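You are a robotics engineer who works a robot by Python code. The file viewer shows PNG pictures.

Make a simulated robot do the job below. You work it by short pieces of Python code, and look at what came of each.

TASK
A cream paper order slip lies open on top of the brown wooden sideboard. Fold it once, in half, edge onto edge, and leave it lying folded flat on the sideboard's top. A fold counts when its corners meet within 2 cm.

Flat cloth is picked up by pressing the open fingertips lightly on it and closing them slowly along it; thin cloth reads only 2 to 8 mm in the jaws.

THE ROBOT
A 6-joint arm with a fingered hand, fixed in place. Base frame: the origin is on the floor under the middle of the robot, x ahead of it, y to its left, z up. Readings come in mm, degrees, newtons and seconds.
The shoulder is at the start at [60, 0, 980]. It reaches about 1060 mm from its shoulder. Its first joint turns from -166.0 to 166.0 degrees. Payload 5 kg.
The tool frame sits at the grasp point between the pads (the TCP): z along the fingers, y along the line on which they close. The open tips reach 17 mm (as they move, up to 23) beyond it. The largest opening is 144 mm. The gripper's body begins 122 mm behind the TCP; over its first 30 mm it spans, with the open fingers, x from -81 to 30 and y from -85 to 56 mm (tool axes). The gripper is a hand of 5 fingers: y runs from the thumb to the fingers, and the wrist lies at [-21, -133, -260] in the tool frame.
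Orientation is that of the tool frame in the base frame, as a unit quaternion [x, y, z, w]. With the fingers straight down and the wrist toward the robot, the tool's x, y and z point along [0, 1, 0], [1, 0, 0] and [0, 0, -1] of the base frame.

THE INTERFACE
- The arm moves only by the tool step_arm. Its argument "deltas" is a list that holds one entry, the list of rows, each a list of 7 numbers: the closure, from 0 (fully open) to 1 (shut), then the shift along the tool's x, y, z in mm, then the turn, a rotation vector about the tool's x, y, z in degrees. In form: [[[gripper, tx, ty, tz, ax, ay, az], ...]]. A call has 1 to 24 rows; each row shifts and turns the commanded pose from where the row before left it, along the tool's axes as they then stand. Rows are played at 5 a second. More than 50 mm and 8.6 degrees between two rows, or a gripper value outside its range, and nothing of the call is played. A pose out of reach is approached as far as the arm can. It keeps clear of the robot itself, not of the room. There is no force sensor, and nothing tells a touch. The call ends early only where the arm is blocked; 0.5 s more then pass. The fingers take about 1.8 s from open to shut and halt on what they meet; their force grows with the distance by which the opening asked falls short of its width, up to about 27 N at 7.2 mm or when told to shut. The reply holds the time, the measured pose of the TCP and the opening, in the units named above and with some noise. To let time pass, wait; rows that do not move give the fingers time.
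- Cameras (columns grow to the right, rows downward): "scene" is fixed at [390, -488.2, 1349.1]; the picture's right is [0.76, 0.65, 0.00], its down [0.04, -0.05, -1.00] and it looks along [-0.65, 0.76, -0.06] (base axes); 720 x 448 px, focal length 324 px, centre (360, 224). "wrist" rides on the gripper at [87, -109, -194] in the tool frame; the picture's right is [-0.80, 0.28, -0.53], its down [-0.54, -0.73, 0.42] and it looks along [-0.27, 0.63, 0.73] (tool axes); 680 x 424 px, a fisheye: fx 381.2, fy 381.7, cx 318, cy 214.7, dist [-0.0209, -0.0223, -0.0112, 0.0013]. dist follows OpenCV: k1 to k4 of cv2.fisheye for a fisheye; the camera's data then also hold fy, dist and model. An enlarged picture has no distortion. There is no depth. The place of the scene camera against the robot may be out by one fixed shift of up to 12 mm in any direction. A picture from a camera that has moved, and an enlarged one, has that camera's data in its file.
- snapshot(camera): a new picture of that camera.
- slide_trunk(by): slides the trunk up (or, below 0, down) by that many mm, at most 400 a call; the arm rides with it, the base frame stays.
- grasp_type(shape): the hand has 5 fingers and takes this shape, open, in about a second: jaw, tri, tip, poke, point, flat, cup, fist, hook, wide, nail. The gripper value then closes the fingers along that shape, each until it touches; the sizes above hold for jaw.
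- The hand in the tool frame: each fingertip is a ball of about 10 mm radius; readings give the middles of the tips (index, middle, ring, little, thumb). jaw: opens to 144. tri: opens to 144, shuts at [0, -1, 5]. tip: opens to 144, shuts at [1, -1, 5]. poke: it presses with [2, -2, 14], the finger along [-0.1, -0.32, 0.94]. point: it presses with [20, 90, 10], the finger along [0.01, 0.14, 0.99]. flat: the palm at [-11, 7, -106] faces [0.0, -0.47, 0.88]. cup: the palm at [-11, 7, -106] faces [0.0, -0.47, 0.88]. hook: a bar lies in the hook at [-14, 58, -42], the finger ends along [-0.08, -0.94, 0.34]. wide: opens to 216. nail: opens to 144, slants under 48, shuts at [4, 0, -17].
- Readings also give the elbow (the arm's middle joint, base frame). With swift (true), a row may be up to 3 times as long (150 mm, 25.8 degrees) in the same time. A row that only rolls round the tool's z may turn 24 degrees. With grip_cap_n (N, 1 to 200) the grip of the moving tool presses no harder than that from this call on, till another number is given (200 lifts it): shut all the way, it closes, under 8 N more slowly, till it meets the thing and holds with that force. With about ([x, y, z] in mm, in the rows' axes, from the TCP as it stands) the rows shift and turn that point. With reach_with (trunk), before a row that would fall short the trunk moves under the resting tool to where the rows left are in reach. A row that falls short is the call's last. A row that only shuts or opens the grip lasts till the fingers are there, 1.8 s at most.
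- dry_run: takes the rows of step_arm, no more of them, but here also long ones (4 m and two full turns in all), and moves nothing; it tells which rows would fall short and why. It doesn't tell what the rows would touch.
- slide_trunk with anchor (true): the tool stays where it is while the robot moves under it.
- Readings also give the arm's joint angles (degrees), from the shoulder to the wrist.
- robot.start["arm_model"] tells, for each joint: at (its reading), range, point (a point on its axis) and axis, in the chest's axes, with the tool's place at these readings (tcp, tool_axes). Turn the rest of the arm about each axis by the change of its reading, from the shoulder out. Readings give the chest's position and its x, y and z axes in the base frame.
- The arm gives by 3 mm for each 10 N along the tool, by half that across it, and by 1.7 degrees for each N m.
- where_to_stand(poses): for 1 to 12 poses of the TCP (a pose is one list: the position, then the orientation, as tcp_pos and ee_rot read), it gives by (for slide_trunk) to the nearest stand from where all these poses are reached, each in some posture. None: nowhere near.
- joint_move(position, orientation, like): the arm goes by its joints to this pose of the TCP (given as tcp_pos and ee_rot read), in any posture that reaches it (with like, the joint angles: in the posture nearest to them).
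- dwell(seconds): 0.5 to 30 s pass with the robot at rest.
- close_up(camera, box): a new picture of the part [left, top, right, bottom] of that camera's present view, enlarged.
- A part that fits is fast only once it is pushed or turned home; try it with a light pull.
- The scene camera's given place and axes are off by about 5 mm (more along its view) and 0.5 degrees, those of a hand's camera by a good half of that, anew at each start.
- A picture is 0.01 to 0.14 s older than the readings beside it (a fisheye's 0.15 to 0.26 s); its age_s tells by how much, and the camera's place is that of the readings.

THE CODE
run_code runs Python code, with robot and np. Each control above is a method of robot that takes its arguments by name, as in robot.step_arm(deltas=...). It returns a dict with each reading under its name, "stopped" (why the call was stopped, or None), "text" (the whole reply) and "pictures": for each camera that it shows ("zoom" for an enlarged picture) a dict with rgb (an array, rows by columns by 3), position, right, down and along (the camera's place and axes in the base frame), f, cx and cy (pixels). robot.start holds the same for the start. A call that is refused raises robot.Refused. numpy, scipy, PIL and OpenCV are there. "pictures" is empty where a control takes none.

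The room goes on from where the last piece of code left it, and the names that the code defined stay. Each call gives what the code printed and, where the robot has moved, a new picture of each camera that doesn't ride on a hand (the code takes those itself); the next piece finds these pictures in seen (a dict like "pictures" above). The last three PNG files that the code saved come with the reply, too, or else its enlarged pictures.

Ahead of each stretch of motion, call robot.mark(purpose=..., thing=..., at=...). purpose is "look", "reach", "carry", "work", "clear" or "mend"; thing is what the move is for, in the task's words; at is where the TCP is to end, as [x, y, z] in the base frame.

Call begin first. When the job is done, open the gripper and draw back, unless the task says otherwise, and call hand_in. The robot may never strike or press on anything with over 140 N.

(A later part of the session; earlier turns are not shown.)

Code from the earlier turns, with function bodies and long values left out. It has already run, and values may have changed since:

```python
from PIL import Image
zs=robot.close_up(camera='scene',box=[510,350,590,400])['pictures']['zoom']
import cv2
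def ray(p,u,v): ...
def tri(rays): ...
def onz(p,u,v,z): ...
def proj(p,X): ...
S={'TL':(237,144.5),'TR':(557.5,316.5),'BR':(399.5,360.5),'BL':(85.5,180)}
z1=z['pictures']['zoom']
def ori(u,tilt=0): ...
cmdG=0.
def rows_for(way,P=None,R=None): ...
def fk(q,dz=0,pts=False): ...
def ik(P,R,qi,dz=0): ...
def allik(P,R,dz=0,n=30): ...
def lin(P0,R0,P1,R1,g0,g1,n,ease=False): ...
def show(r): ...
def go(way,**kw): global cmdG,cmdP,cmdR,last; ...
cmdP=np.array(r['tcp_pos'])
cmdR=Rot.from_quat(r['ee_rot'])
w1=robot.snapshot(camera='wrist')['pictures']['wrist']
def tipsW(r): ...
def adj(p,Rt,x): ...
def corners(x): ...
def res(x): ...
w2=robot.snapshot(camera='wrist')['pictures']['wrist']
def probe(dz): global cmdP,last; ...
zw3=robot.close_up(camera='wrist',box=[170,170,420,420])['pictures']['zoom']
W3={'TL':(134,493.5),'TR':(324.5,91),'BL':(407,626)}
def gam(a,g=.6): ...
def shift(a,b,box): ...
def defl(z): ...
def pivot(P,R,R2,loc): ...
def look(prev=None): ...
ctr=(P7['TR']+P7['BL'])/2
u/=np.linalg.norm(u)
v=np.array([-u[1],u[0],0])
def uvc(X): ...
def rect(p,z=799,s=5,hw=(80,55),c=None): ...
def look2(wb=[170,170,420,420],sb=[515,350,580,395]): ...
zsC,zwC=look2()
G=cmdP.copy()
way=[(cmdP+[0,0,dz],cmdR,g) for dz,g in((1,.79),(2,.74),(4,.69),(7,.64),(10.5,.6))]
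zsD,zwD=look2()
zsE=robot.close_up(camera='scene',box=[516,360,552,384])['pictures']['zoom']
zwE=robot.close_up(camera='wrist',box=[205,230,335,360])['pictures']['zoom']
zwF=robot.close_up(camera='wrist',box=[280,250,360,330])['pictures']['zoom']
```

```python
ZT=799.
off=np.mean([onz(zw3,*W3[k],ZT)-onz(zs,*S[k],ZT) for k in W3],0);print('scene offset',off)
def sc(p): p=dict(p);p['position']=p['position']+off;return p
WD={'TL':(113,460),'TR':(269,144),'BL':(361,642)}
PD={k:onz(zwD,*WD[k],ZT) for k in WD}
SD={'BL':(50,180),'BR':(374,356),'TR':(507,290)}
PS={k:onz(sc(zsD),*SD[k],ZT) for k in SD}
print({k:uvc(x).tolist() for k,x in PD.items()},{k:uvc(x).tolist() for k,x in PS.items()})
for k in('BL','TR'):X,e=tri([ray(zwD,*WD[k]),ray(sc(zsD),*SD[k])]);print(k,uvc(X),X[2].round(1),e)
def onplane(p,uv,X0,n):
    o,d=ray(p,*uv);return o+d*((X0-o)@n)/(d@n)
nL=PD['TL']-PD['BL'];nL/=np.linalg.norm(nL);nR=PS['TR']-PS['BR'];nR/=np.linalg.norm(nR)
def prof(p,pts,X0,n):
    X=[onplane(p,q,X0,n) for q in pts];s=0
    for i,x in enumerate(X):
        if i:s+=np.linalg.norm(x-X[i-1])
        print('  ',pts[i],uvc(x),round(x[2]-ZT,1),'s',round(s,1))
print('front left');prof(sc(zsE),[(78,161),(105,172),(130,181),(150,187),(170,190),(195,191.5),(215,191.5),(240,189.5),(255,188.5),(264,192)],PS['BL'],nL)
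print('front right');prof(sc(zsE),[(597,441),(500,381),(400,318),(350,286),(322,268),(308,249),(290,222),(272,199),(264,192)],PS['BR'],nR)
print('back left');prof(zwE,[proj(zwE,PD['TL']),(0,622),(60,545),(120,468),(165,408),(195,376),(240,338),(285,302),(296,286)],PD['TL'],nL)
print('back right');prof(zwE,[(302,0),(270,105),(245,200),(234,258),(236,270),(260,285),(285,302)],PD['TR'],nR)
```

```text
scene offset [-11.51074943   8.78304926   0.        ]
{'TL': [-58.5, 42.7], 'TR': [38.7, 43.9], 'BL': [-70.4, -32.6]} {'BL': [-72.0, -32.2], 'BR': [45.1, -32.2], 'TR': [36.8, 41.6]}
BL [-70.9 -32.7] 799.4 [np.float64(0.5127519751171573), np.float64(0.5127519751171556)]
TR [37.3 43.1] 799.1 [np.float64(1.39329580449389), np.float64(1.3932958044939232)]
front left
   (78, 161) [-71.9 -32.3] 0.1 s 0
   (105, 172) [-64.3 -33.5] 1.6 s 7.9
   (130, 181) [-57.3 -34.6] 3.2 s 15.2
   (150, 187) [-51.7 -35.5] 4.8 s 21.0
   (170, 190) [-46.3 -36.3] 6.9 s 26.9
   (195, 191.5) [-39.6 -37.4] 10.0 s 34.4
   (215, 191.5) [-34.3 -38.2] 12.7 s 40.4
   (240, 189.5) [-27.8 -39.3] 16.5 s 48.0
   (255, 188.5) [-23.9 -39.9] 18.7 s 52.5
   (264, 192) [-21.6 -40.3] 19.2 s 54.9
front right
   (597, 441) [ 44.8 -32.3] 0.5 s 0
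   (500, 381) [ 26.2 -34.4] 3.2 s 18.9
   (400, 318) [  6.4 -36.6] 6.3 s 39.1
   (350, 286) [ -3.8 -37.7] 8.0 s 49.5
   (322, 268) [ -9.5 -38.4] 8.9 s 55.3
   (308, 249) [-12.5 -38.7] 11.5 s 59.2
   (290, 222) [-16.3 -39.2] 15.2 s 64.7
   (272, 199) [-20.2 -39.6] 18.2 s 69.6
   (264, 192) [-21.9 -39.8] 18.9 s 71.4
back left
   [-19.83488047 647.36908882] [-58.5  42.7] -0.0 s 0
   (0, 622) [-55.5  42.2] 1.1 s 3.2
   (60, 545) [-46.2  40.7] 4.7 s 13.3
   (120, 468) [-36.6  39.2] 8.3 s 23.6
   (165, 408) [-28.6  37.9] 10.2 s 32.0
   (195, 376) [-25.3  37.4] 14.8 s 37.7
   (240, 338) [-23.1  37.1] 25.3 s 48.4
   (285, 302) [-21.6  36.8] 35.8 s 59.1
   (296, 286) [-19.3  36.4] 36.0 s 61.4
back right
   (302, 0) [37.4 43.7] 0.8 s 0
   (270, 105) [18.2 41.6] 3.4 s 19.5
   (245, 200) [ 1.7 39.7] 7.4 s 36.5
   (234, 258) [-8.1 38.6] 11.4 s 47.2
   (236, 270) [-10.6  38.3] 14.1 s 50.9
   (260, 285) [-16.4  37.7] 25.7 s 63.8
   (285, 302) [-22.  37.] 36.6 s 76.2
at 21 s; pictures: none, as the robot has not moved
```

```python
from scipy.ndimage import map_coordinates,gaussian_filter,gaussian_filter1d
def trace(p,pts,hw=7,step=2,ch=2):
    pts=np.array(pts,float);d=np.r_[0,np.cumsum(np.linalg.norm(np.diff(pts,axis=0),axis=1))]
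    s=np.arange(0,d[-1],step);c=np.c_[np.interp(s,d,pts[:,0]),np.interp(s,d,pts[:,1])]
    t=gaussian_filter1d(np.gradient(c,axis=0),3,axis=0);t/=np.linalg.norm(t,axis=1)[:,None];n=np.c_[-t[:,1],t[:,0]]
    g=gaussian_filter(p['rgb'][...,1:].astype(float).mean(2),1);o=np.arange(-hw,hw,.25);out=[]
    for ci,ni in zip(c,n):
        pr=map_coordinates(g,[ci[1]+o*ni[1],ci[0]+o*ni[0]],order=1,mode='nearest');gr=np.abs(np.gradient(pr));w=np.clip(gr-.5*gr.max(),0,None)
        out.append(ci+ni*(w@o)/w.sum())
    return np.array(out)
img=np.full((900,1000,3),255,'uint8')
def plot(p,pts,X0,n,row,col):
    e=trace(p,pts);X=np.array([onplane(p,q,X0,n) for q in e]);X=gaussian_filter1d(X,2.5,axis=0,mode='nearest')
    dX=np.gradient(X,axis=0);s=np.cumsum(np.linalg.norm(dX,axis=1))+np.linalg.norm(X[0]-X0);a=np.degrees(np.arcsin(dX[:,2]/np.linalg.norm(dX,axis=1)))
    cv2.polylines(img,[np.c_[s*12,row-a*4].astype('int32')],False,col,2)
for k in range(0,80,5):cv2.line(img,(k*12,0),(k*12,900),(220,220,220),1);cv2.putText(img,str(k),(k*12,15),0,.5,(0,0,0))
plot(sc(zsE),[(78,161),(105,172),(130,181),(150,187),(170,190),(195,191.5),(215,191.5),(240,189.5),(255,188.5),(264,192),(272,199)],PS['BL'],nL,200,(255,0,0))
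plot(sc(zsE),[(597,441),(500,381),(400,318),(350,286),(322,268),(308,249),(290,222),(272,199),(264,192),(255,188.5)],PS['BR'],nR,420,(0,150,0))
plot(zwD,[(113,460),(160,402),(205,344),(228,316),(262,291)],PD['TL'],nL,760,(0,0,255))
plot(zwE,[(302,0),(270,105),(245,200),(234,258),(236,270),(260,285)],PD['TR'],nR,880,(200,0,200))
Image.fromarray(img).save('a.png')
```

```text
at 21 s; pictures: a.png
```

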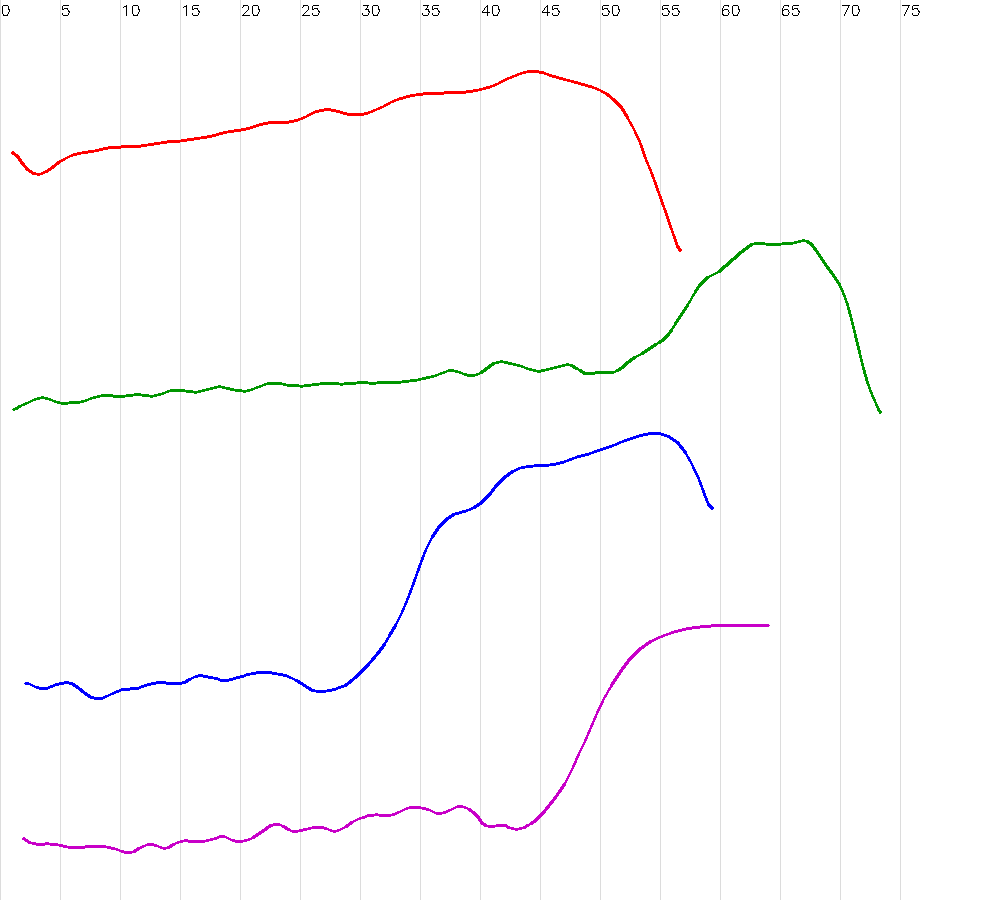

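```python
def at(a,b,z): X=ctr+a*u+b*v;X[2]=z;return X
Rn=ori(u,-.5)
robot.mark(purpose='mend',thing='cream paper order slip',at=[float(x) for x in at(-21,2,817)])
way=[(at(-3,1,823),Rn,.645),(at(-7,2,822),Rn,.69),(at(-7.5,2,817.5),Rn,.69),(at(-7.5,2,813.5),Rn,.69),(at(-7.5,2,813.5),Rn,.69)]
way+=[(at(-7.5-2.16*k,2,813.5),Rn,.69-.03*k) for k in range(1,7)]
go(way)
zsD,zwD=look2(sb=[505,345,580,395]);Image.fromarray(rect(zwD,c=at(-20,0,ZT))).save('c.png')
```

```text
{'t': 23.2, 'stopped': None, 'tcp_pos': [154.7, 681.9, 817.1], 'ee_rot': [0.847, 0.531, 0.002, 0.0], 'finger_gap': 76.1, 'fingertips': [[9.0, 48.9, 6.5], [-16.0, 47.4, 5.2], [-39.3, 46.8, -0.4], [-61.5, 47.9, -17.6], [-0.4, -50.3, 4.1]], 'joint angles': [-92.7, 66.7, 0.0, 52.3, -62.6, 98.5, 99.3]}
tips world [[202.7, 668.7, 810.7], [190.4, 646.9, 811.9], [179.7, 626.1, 817.5], [171.0, 605.6, 834.6], [109.3, 703.5, 812.9]]
err pos [-0.2  0.7  3.6] rot [ 0.34  0.26 -0.04]
at 23 s; pictures: scene, a.png, b.png, c.png
```

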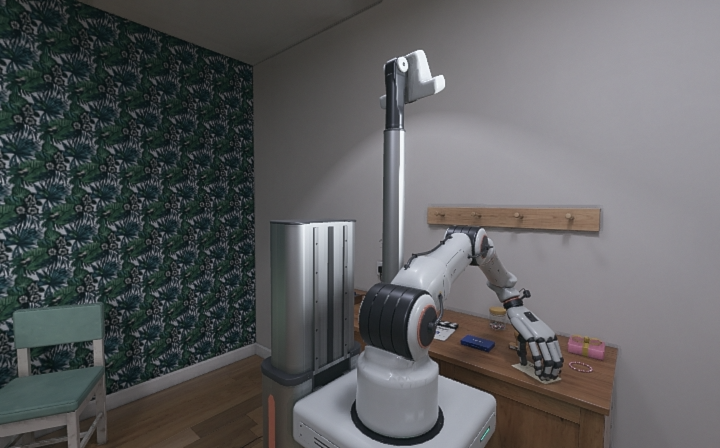

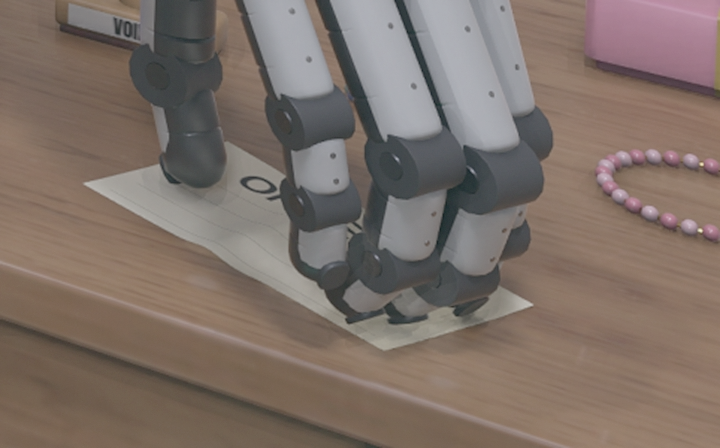

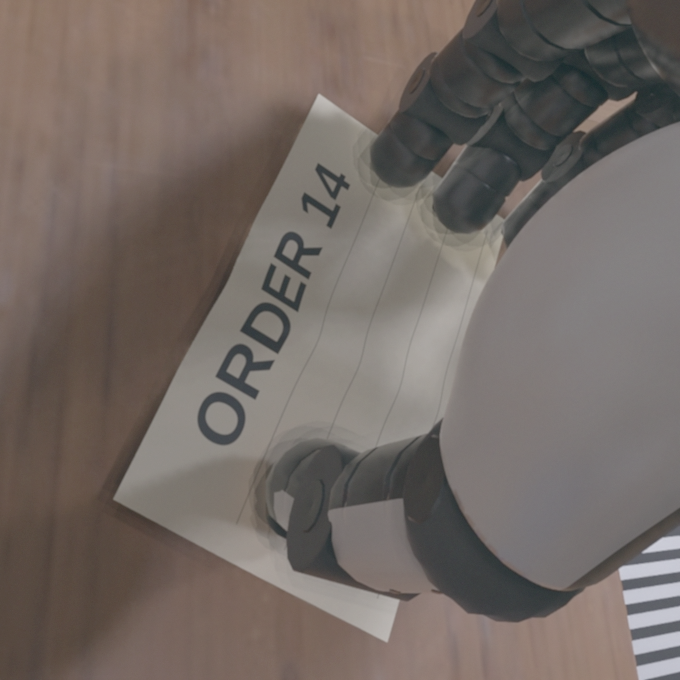

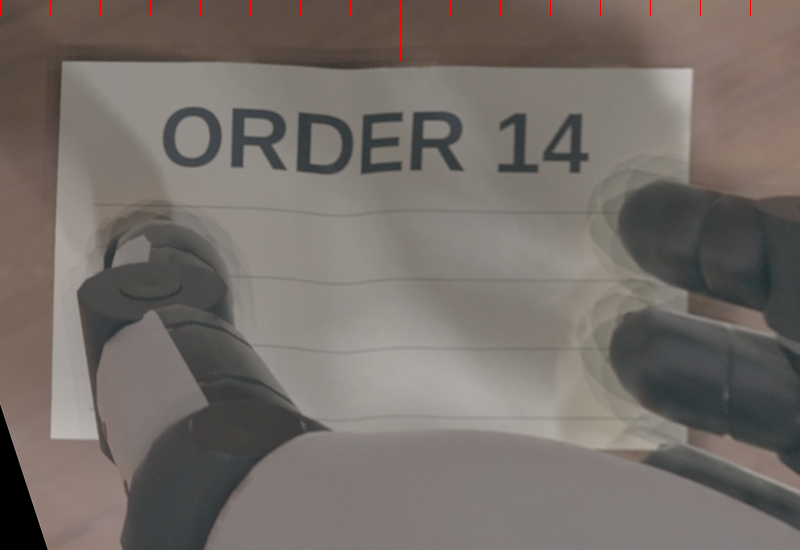

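```python
ctr=at(-25.6,4.4,ZT);a=np.arctan2(u[1],u[0])-np.radians(1.0);u=np.array([np.cos(a),np.sin(a),0]);v=np.array([-u[1],u[0],0]);print(ctr,np.degrees(a))
Rn=ori(u,-.4)
robot.mark(purpose='reach',thing='cream paper order slip',at=[float(x) for x in at(1,1,817)])
P1=cmdP+[0,0,9]
way=[(P1,cmdR,cmdG)]+lin(P1,cmdR,at(1,1,826),Rn,cmdG,.76,4)
go(way)
zsD,zwD=look2(sb=[505,345,580,395]);Image.fromarray(rect(zwD)).save('c.png');print([uvc(t).tolist() for t in tipsW(last)])
```

```text
[151.33969687 685.60818307 799.        ] -26.789008307449986
{'t': 24.7, 'stopped': None, 'tcp_pos': [152.9, 685.4, 826.3], 'ee_rot': [0.852, 0.524, 0.003, 0.003], 'finger_gap': 34.1, 'fingertips': [[8.0, 25.4, 5.3], [-15.9, 28.1, 4.8], [-38.6, 28.8, -0.2], [-60.0, 30.4, -16.9], [0.1, -23.6, 2.7]], 'joint angles': [-92.9, 67.5, 0.0, 49.4, -63.8, 102.1, 97.3]}
tips world [[179.2, 681.1, 821.2], [170.8, 658.5, 821.7], [161.2, 638.0, 826.7], [152.8, 618.2, 843.3], [131.9, 696.1, 823.4]]
err pos [ 0.2 -0.7  0.3] rot [ 0.07 -0.12 -0.03]
[[26.9, 8.5], [29.6, -15.4], [30.3, -38.1], [31.7, -59.5], [-22.1, 0.6]]
at 25 s; pictures: scene, a.png, b.png, c.png
```

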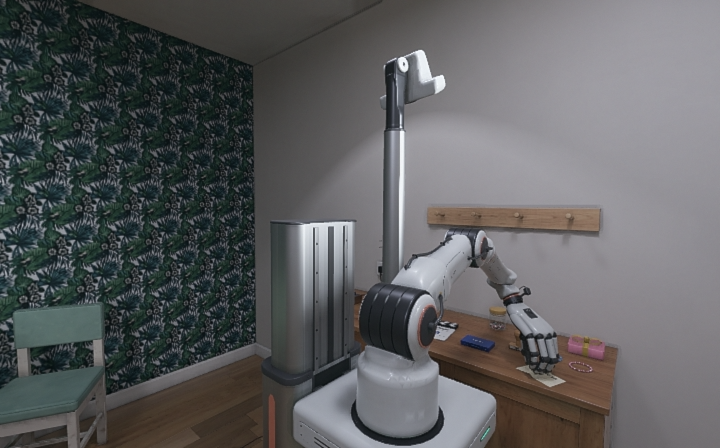

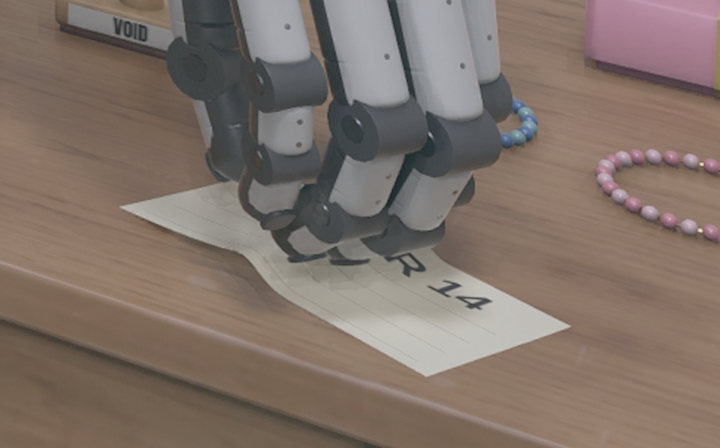

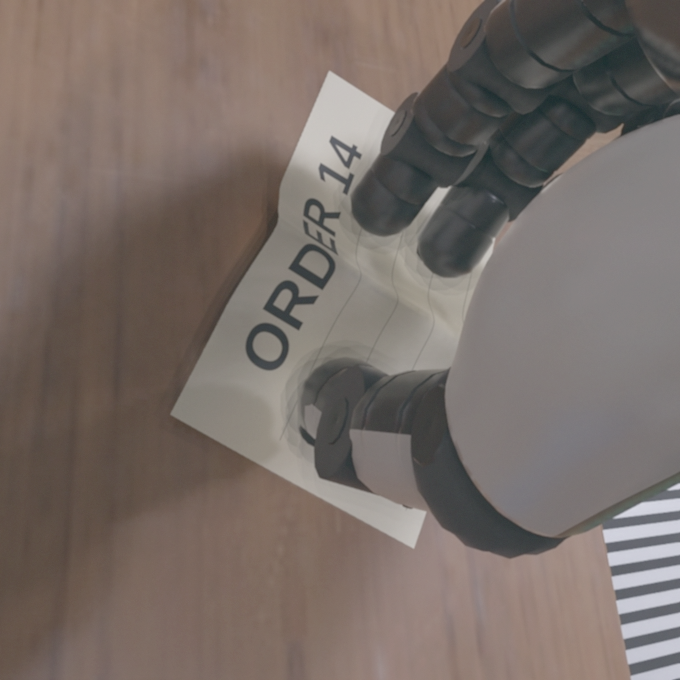

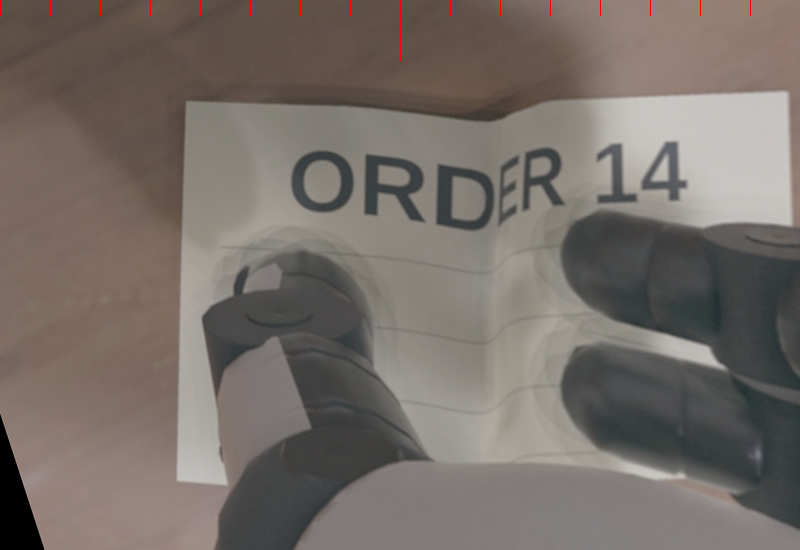

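```python
WD={'TL':(170,414),'TR':(329,70),'BL':(414.5,549)}
SD={'BL':(120,207),'BR':(427,376),'TR':(571,326)}
for k in('BL','TR'):X,e=tri([ray(zwD,*WD[k]),ray(sc(zsD),*SD[k])]);print(k,uvc(X),X[2].round(1),e)
zsE=robot.close_up(camera='scene',box=[513,356,549,380])['pictures']['zoom'];Image.fromarray(gam(zsE['rgb'],.7)).save('a.png')
zwE=robot.close_up(camera='wrist',box=[230,280,340,390])['pictures']['zoom'];Image.fromarray(gam(zwE['rgb'],.7)).save('b.png')
```

```text
BL [-45.1 -41. ] 799.9 [np.float64(0.10106408335052648), np.float64(0.10106408335055135)]
TR [76.2 36.4] 799.7 [np.float64(0.8406478464584186), np.float64(0.8406478464584859)]
at 25 s; pictures: a.png, b.png
```

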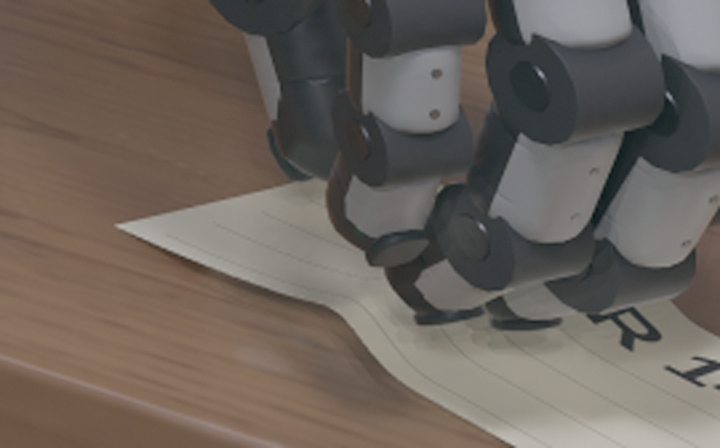

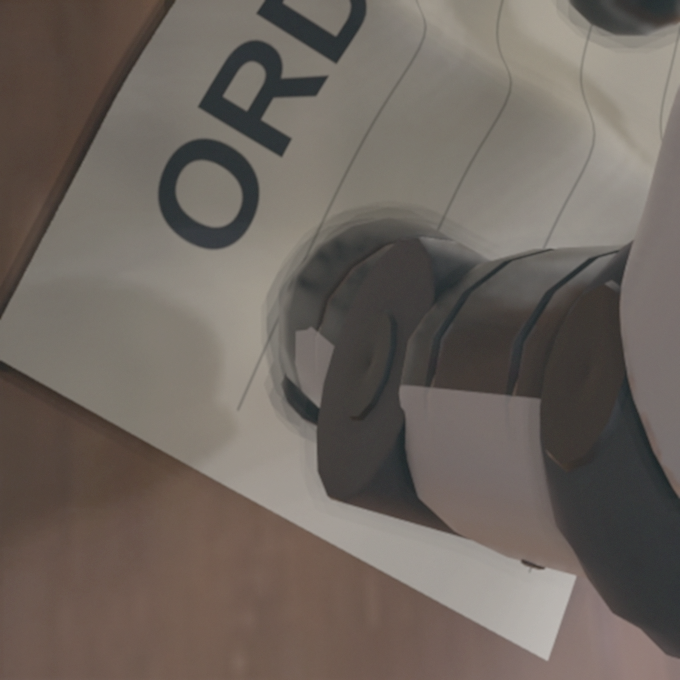

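```python
Rn=ori(u,-.3)
robot.mark(purpose='work',thing='cream paper order slip',at=[float(x) for x in at(28,-.5,816)])
way=[(at(9,0,826),Rn,.76),(at(17,-.5,825),Rn,.795),(at(17.3,-.5,819),Rn,.795),(at(17.3,-.5,813),Rn,.795),(at(17.3,-.5,813),Rn,.795)]
way+=[(at(17.3+2.4*k,-.5,813),Rn,.795+.026*k) for k in range(1,4)]
go(way)
zsD,zwD=look2(sb=[510,345,585,395]);Image.fromarray(rect(zwD,c=at(20,0,ZT))).save('c.png');print([uvc(t).tolist() for t in tipsW(last)])
```

```text
{'t': 26.8, 'stopped': None, 'tcp_pos': [172.6, 674.4, 816.1], 'ee_rot': [0.852, 0.524, 0.002, -0.001], 'finger_gap': 17.4, 'fingertips': [[8.0, 14.5, 3.5], [-14.8, 12.6, 2.6], [-39.9, 14.6, 0.5], [-61.4, 17.9, -17.5], [2.8, -5.1, -1.5]], 'joint angles': [-91.3, 65.4, 0.0, 54.9, -62.1, 96.6, 100.6]}
tips world [[189.2, 675.0, 812.6], [177.2, 655.5, 813.4], [167.6, 632.2, 815.4], [160.8, 611.5, 833.3], [169.3, 679.2, 817.6]]
err pos [-0.4  0.3  3.1] rot [ 0.35  0.13 -0.03]
[[38.5, 7.6], [36.6, -15.2], [38.6, -40.3], [41.9, -61.9], [18.9, 2.4]]
at 27 s; pictures: scene, a.png, b.png, c.png
```

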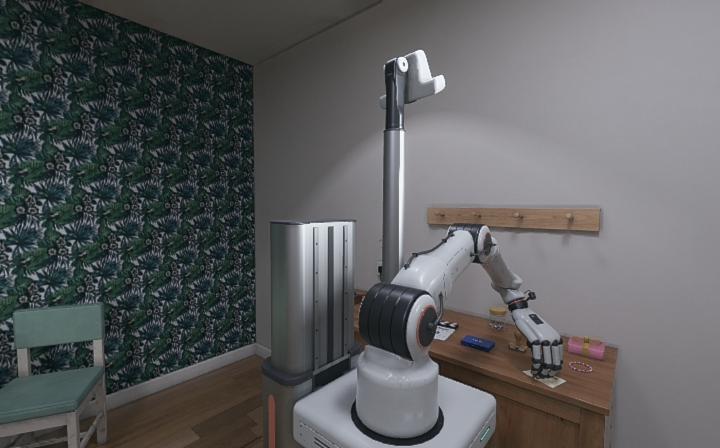

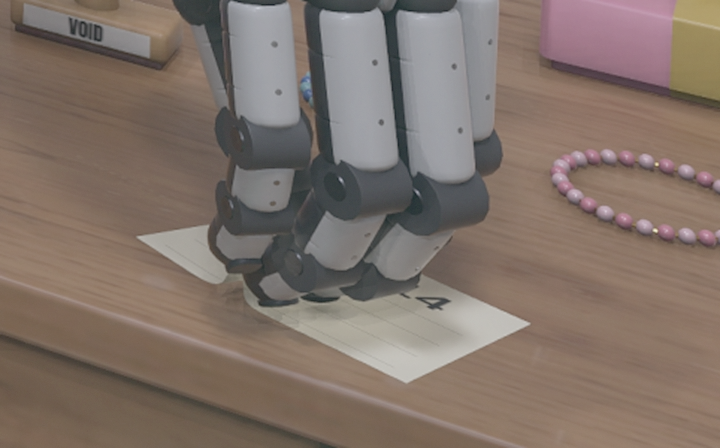

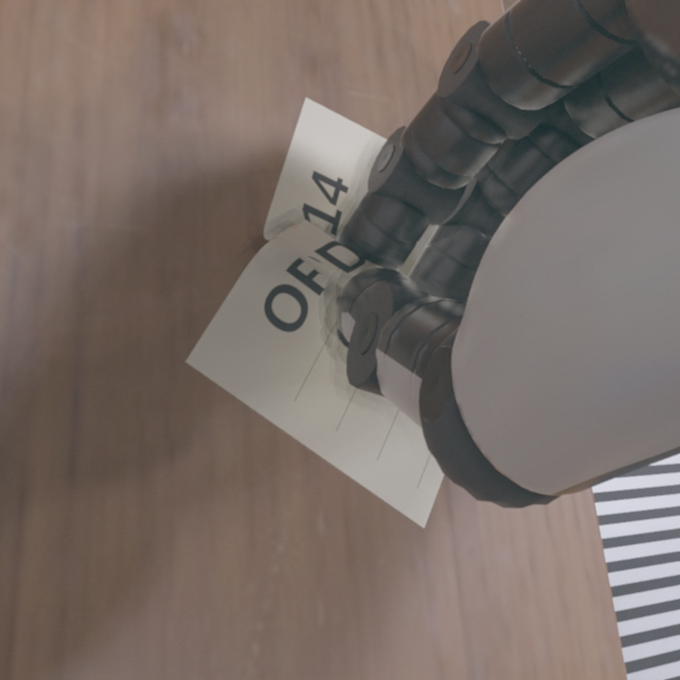

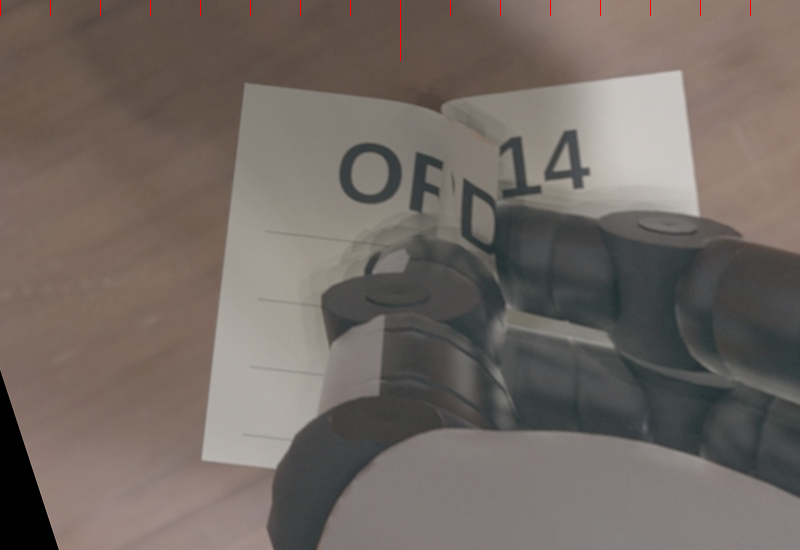

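```python
zwE=robot.close_up(camera='wrist',box=[255,230,335,310])['pictures']['zoom'];Image.fromarray(gam(zwE['rgb'],.7)).save('b.png')
zsE=robot.close_up(camera='scene',box=[522,362,554,384])['pictures']['zoom'];Image.fromarray(gam(zsE['rgb'],.7)).save('a.png')
```

```text
at 27 s; pictures: b.png, a.png
```

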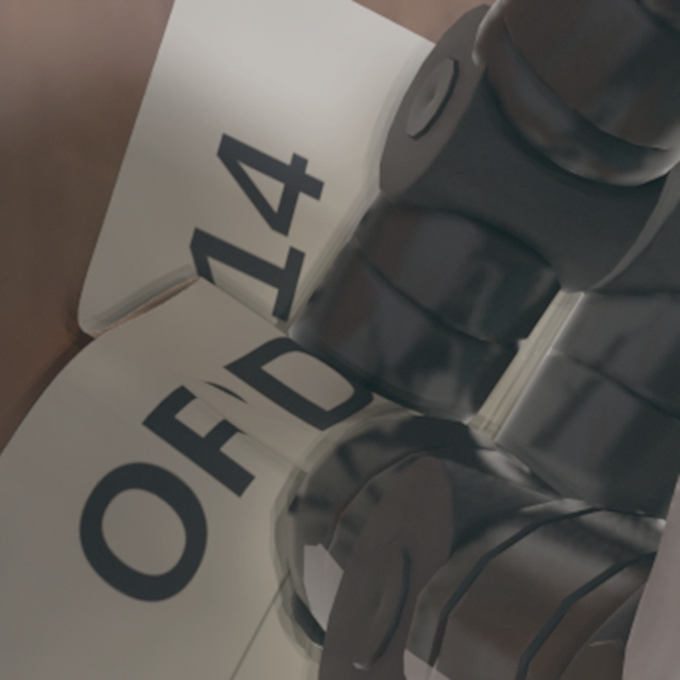

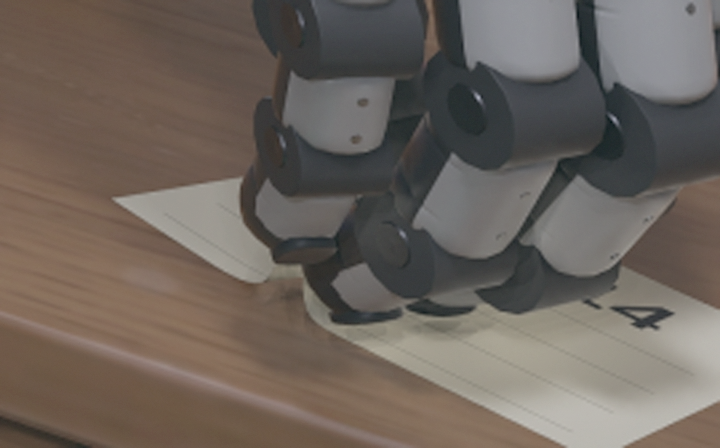

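```python
robot.mark(purpose='carry',thing='cream paper order slip',at=[float(x) for x in cmdP+[0,0,62]])
P=cmdP.copy()
way=[(P,cmdR,g) for g in(.91,.95,1.)]+[(P+[0,0,h],cmdR,1.) for h in(4,10,18,28,40,52,62)]
go(way)
zsD,zwD=look2(sb=[505,335,590,395])
```

```text
{'t': 29.5, 'stopped': None, 'tcp_pos': [173.4, 674.6, 875.8], 'ee_rot': [0.852, 0.524, 0.001, -0.001], 'finger_gap': 2.0, 'fingertips': [[7.7, 12.1, 5.6], [-15.1, 6.5, 2.1], [-38.3, 6.3, 0.3], [-60.8, 9.4, -17.1], [1.2, -5.4, 2.2]], 'joint angles': [-91.3, 59.8, 0.0, 56.2, -63.9, 101.5, 96.0]}
tips world [[187.7, 676.0, 870.2], [172.4, 658.2, 873.7], [161.7, 637.6, 875.4], [154.4, 616.1, 892.7], [169.1, 678.1, 873.6]]
err pos [0.4 0.5 0.8] rot [ 0.29  0.23 -0.03]
at 30 s; pictures: scene, a.png, b.png
```

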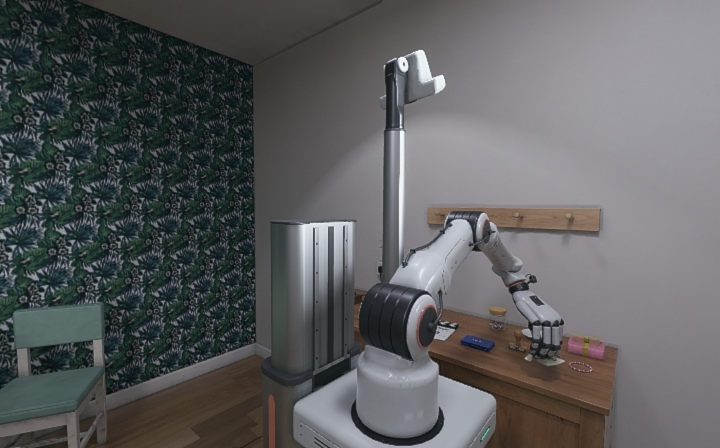

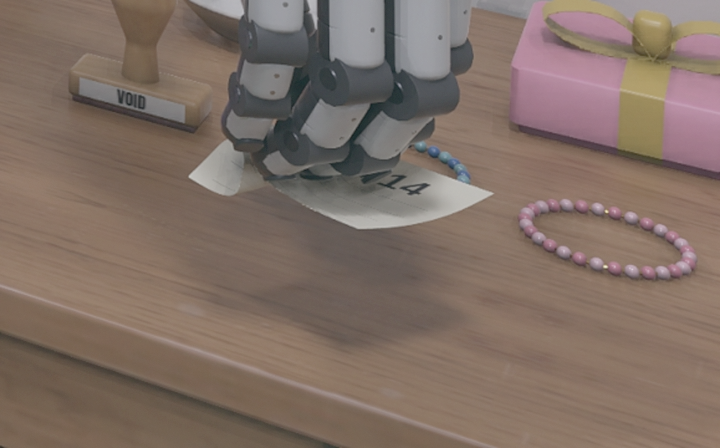

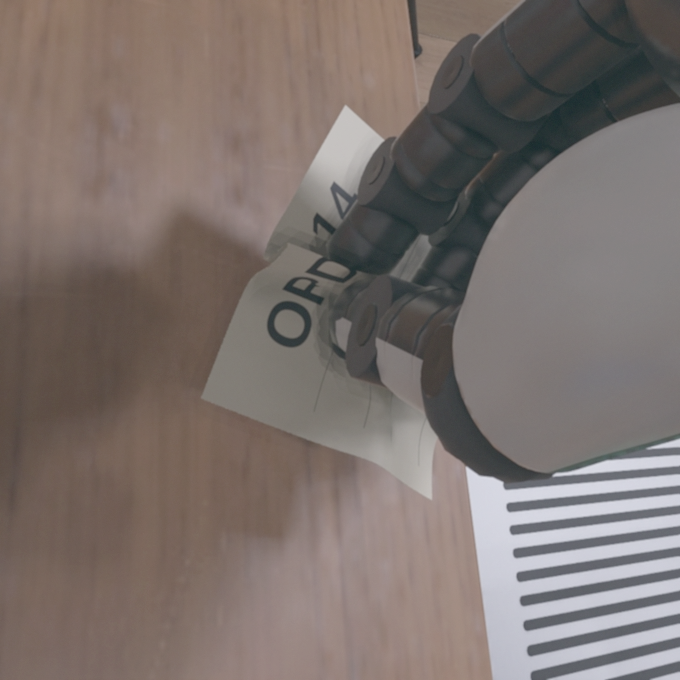

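```python
zsE=robot.close_up(camera='scene',box=[522,340,568,370])['pictures']['zoom'];Image.fromarray(gam(zsE['rgb'],.7)).save('a.png')
zwE=robot.close_up(camera='wrist',box=[230,220,360,360])['pictures']['zoom'];Image.fromarray(gam(zwE['rgb'],.6)).save('b.png')
WD={'TL':(201,398),'TR':(345,105),'BL':(432,500)}
SD={'BL':(189,177),'BR':(359,229),'TR':(494,194)}
for k in('BL','TR'):X,e=tri([ray(zwD,*WD[k]),ray(sc(zsD),*SD[k])]);print(k,uvc(X),X[2].round(1),e)
print([(uvc(t).tolist(),t[2].round(1)) for t in tipsW(last)])
```

```text
BL [ -9.1 -44.1] 849.1 [np.float64(0.20606141152816296), np.float64(0.20606141152808768)]
TR [76.  29.7] 866.2 [np.float64(0.5742752761457605), np.float64(0.5742752761457716)]
[([36.8, 7.8], np.float64(870.2)), ([31.1, -15.0], np.float64(873.7)), ([30.9, -38.2], np.float64(875.4)), ([34.0, -60.7], np.float64(892.7)), ([19.3, 1.3], np.float64(873.6))]
at 30 s; pictures: a.png, b.png
```

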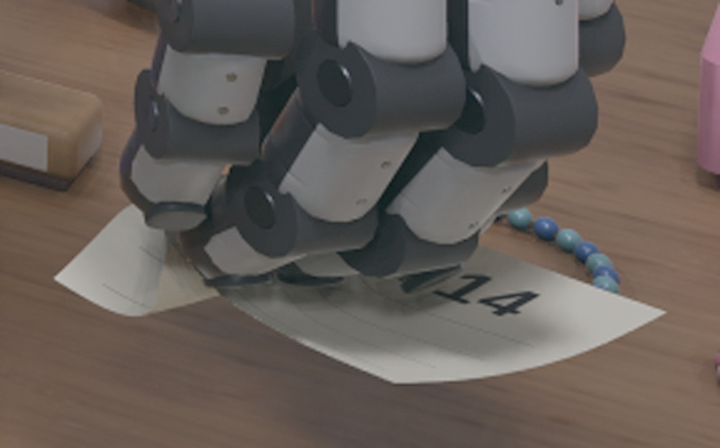

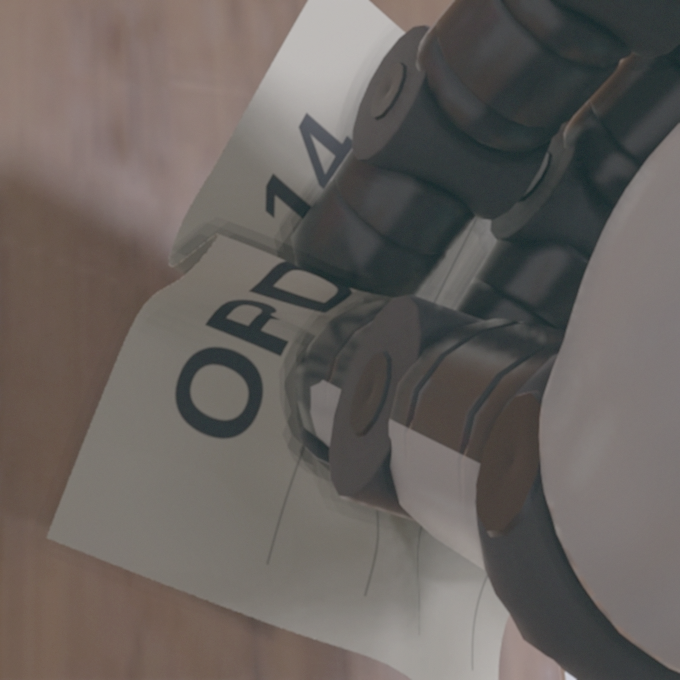

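```python
print([onz(zwD,*q,ZT).round(1) for q in((408,0),(417,95),(467,480),(493,675))])
print([onz(w1,*q,ZT).round(1) for q in((0,126),(100,137),(200,156),(295,178))])
print([onz(w2,*q,ZT).round(1) for q in((100,137),)])
print([onz(sc(z1),*q,ZT).round(1) for q in((582,403),(596,290),(614,157))])
qn=np.array(last['joint angles']);ux=np.array([1.,0,0])
for x,z_,tl in((300,875,-20),(420,840,-40),(420,810,-40),(380,812,-40),(350,818,-30),(320,818,-10),(250,818,0),(250,818,-30),(250,818,20)):
    qq,e=ik(np.array([x,685,z_]),ori(ux,tl),qn,160);print(x,z_,tl,qq.round(0),round(e,1))
w4=robot.snapshot(camera='wrist')['pictures']['wrist'];Image.fromarray(gam(w4['rgb'],.8)).save('a.png')
zz=robot.close_up(camera='scene',box=[580,380,640,440])['pictures']['zoom'];Image.fromarray(gam(zz['rgb'],.7)).save('b.png')
Image.fromarray(gam(w2['rgb'],.8)).save('c.png')
```

```text
[array([333.5, 600.3, 799. ]), array([284.4, 601.9, 799. ]), array([131.3, 601. , 799. ]), array([ 72.8, 600.4, 799. ])]
[array([347.4, 924.2, 799. ]), array([352.6, 813.1, 799. ]), array([351.8, 710.2, 799. ]), array([348.2, 602.1, 799. ])]
[array([289.5, 806. , 799. ])]
[array([346.6, 599.6, 799. ]), array([346.5, 780. , 799. ]), array([ 347.3, 1082.5,  799. ])]
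300 875 -20 [-88.  57.   0.  71. -87.  81. 100.] 0.0
420 840 -40 [ -82.   72.    0.   62. -112.   90.  106.] 0.0
420 810 -40 [ -82.   76.    0.   59. -113.   90.  107.] 0.0
380 812 -40 [ -86.   75.    0.   61. -112.   93.  107.] 0.0
350 818 -30 [ -86.   68.    0.   66. -100.   85.  106.] 0.0
320 818 -10 [-83.  60.   0.  69. -77.  70.  98.] 0.0
250 818 0 [-85.  57.   0.  71. -64.  68.  93.] 0.0
250 818 -30 [-95.  68.   0.  66. -98.  93. 105.] 0.0
250 818 20 [-77.  57.   0.  67. -38.  64.  71.] 0.0
at 30 s; pictures: a.png, b.png, c.png
```

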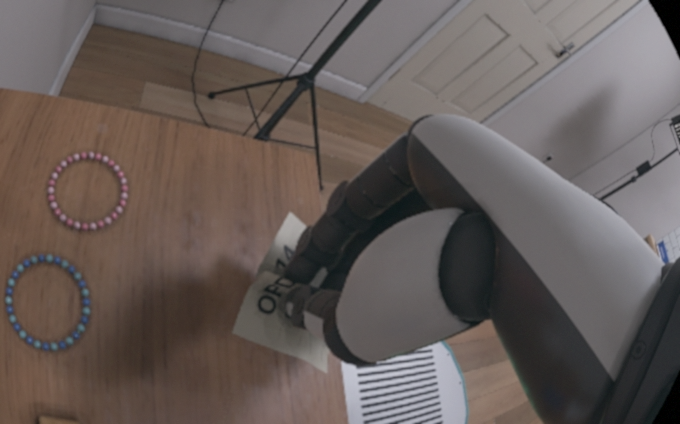

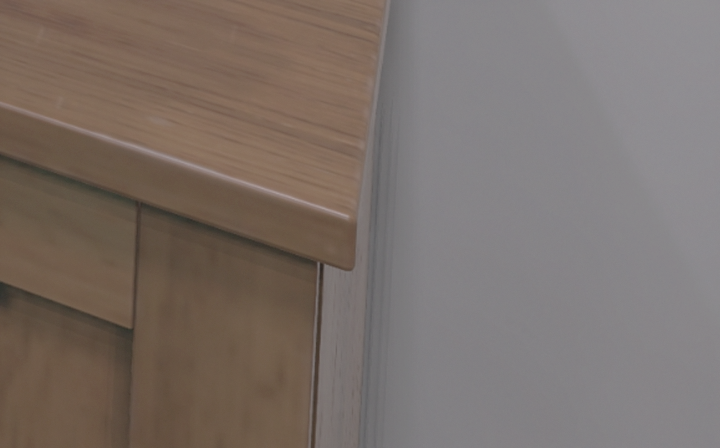

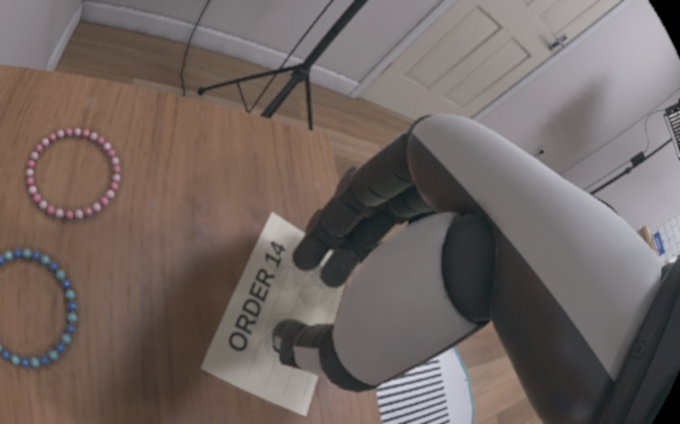

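```python
w0=robot.start['pictures']['wrist']
print('tripod hub',tri([ray(w0,374,100),ray(w4,307,79)]),'foot',tri([ray(w0,372,148),ray(w4,321,188)]))
T1=np.array([285.,686,866])
robot.mark(purpose='carry',thing='cream paper order slip',at=[float(x) for x in T1])
go(lin(cmdP,cmdR,T1,ori(ux,-20),1,1,8,True),grip_cap_n=5)
zsD,zwD=look2(sb=[550,335,630,390])
```

```text
tripod hub (array([907.66151945, 353.44356389, 466.51598118]), [np.float64(0.9968339651012662), np.float64(0.9968339651012517)]) foot (array([526.09322082, 363.31490892, 528.50962207]), [np.float64(31.377728854447657), np.float64(31.37772885444758)])
{'t': 31.8, 'stopped': None, 'tcp_pos': [286.0, 684.4, 865.9], 'ee_rot': [0.696, 0.696, 0.123, 0.123], 'finger_gap': 0.3, 'fingertips': [[9.0, 10.9, 6.4], [-16.4, 7.6, 4.6], [-39.7, 4.3, -0.1], [-61.4, 8.0, -16.8], [0.9, -8.4, 3.2]], 'joint angles': [-88.9, 57.2, 0.0, 72.3, -87.3, 81.5, 101.2]}
tips world [[298.4, 693.4, 863.6], [294.7, 668.0, 864.2], [290.0, 644.7, 867.5], [287.8, 623.0, 884.4], [279.2, 685.3, 860.0]]
err pos [ 1.  -1.6 -0.1] rot [ 0.   -0.04 -0.  ]
at 32 s; pictures: scene, a.png, b.png
```

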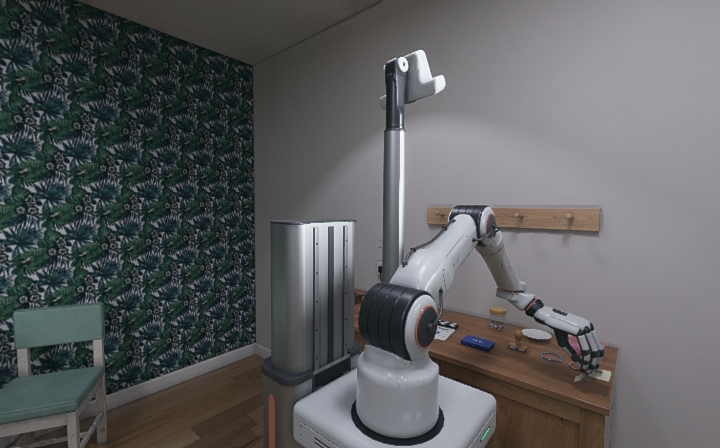

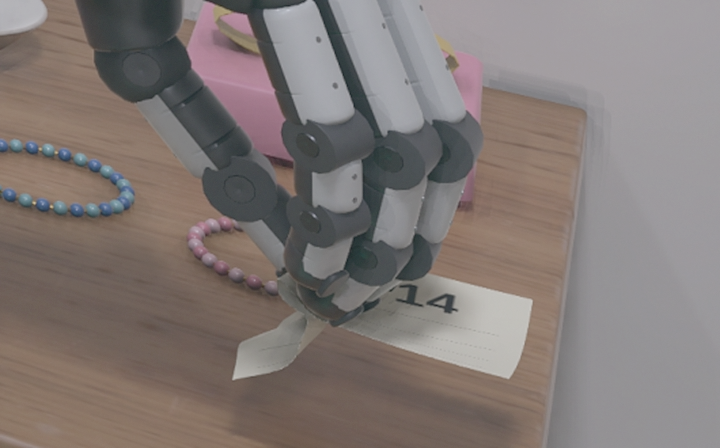

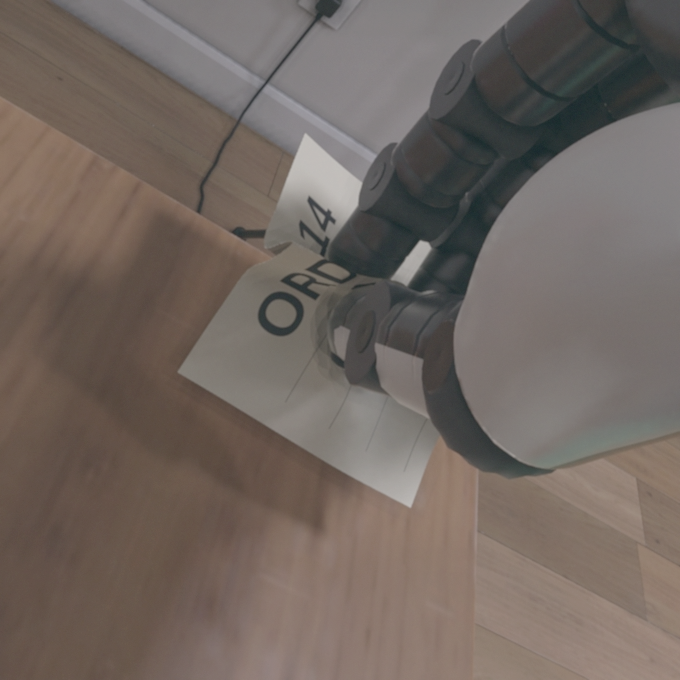

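```python
T2=np.array([385.,686,828])
robot.mark(purpose='work',thing='cream paper order slip',at=[float(x) for x in T2])
way=[(np.array([x,686.,z_]),ori(ux,t),1.) for x,z_,t in((300,866,-23),(322,866,-28),(346,865,-33),(367,861,-37),(380,852,-40),(385,840,-40),(385,828,-40))]
print(robot.dry_run(deltas=[rows_for(way)])['text'])
go(way)
zsD,zwD=look2(sb=[585,365,675,425])
```

```text
every row is in reach
fingertips at the last pose, as now bent (base frame): [[398.0, 695.0, 831.0], [394.0, 670.0, 829.0], [389.0, 647.0, 831.0], [381.0, 625.0, 846.0], [381.0, 687.0, 821.0]]
{'t': 33.6, 'stopped': None, 'tcp_pos': [386.0, 683.6, 828.9], 'ee_rot': [0.664, 0.665, 0.243, 0.24], 'finger_gap': 0.3, 'fingertips': [[9.0, 10.9, 6.4], [-16.4, 7.6, 4.6], [-39.7, 4.3, -0.1], [-61.4, 8.0, -16.8], [0.0, -7.8, 3.0]], 'joint angles': [-85.1, 72.0, 0.0, 63.8, -111.7, 92.1, 107.4]}
tips world [[398.4, 692.6, 831.0], [394.8, 667.2, 830.2], [389.3, 643.9, 831.6], [381.5, 622.1, 846.7], [381.9, 683.6, 821.6]]
err pos [ 1.  -2.4  0.9] rot [0.2  0.05 0.16]
at 34 s; pictures: scene, a.png, b.png
```

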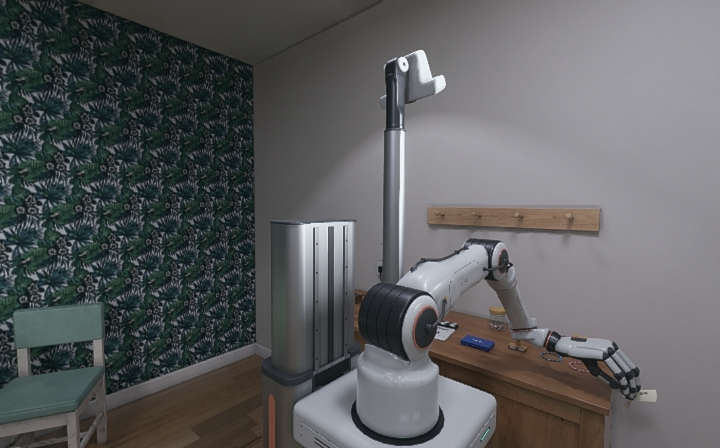

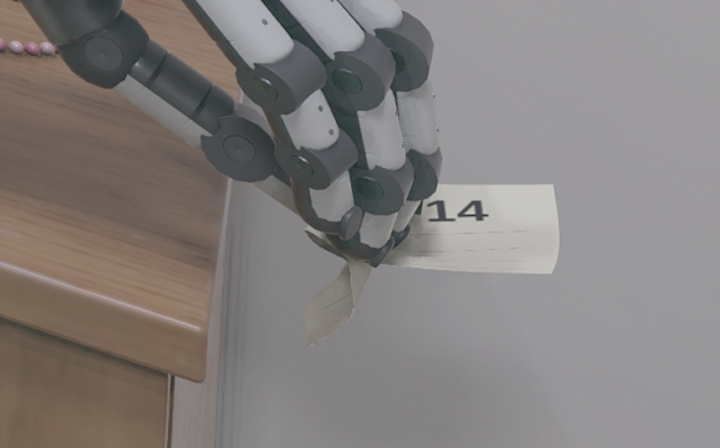

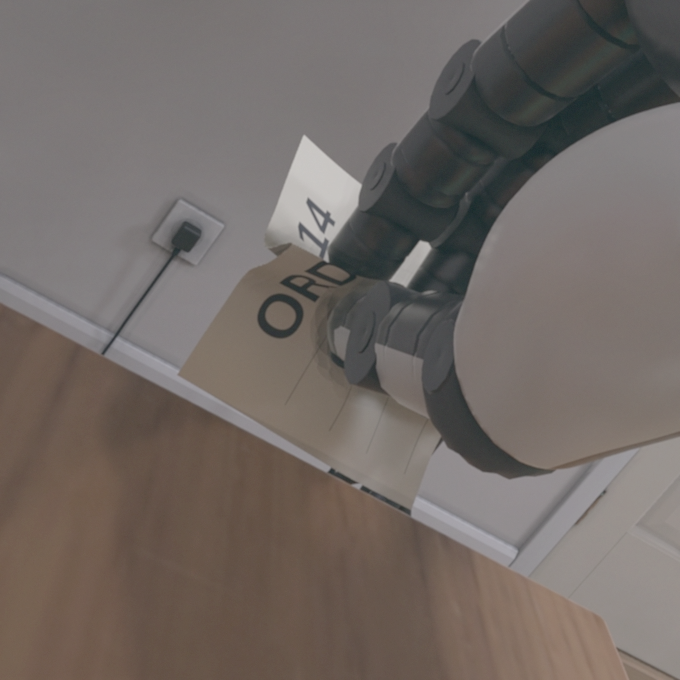

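```python
for nm,a,b in(('TL',(178,374),(304,304)),('BL',(409,519),(310,347)),('TR',(304,135),(553,184))):
    X,e=tri([ray(zwD,*a),ray(sc(zsD),*b)]);print(nm,X.round(1),np.round(e,1))
print([onz(zwD,*q,ZT).round(1) for q in((0,304),(104,355),(330,470),(600,617))])
```

```text
TL [378.5 714.6 772.5] [10.7 10.7]
BL [374.8 644.5 781. ] [0.6 0.6]
TR [442.  717.1 837.1] [0.8 0.8]
[array([346.6, 766.3, 799. ]), array([347.6, 742.9, 799. ]), array([348.7, 684.7, 799. ]), array([346.5, 601.7, 799. ])]
at 34 s; pictures: none, as the robot has not moved
```

```python
robot.mark(purpose='work',thing='cream paper order slip',at=[262,688,823])
pts=[(380,826,-40),(373,825,-40),(366,825,-40),(359,825,-40),(352,825,-40),(345,825,-39),(338,824.5,-37),(330,824,-35),(321,824,-33),(311,823.5,-30),(300,823,-27),(289,823,-25),(278,822.5,-23),(268,822.5,-21),(262,822.5,-20)]
way=[(np.array([x,688.,z_]),ori(ux,t),1.) for x,z_,t in pts]
go(way)
zsD,zwD=look2(sb=[545,350,625,402])
```

```text
{'t': 37.0, 'stopped': None, 'tcp_pos': [261.5, 688.4, 821.3], 'ee_rot': [0.696, 0.696, 0.125, 0.123], 'finger_gap': 0.3, 'fingertips': [[9.0, 10.9, 6.4], [-16.4, 7.6, 4.6], [-39.7, 4.3, -0.1], [-61.4, 8.0, -16.8], [0.0, -7.8, 3.0]], 'joint angles': [-91.1, 62.6, 0.0, 69.4, -87.4, 82.1, 104.2]}
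tips world [[273.9, 697.4, 819.1], [270.2, 672.0, 819.6], [265.5, 648.7, 822.8], [263.2, 626.9, 839.7], [255.2, 688.4, 815.8]]
err pos [-0.5  0.4 -1.2] rot [ 0.16 -0.2   0.03]
at 37 s; pictures: scene, a.png, b.png
```

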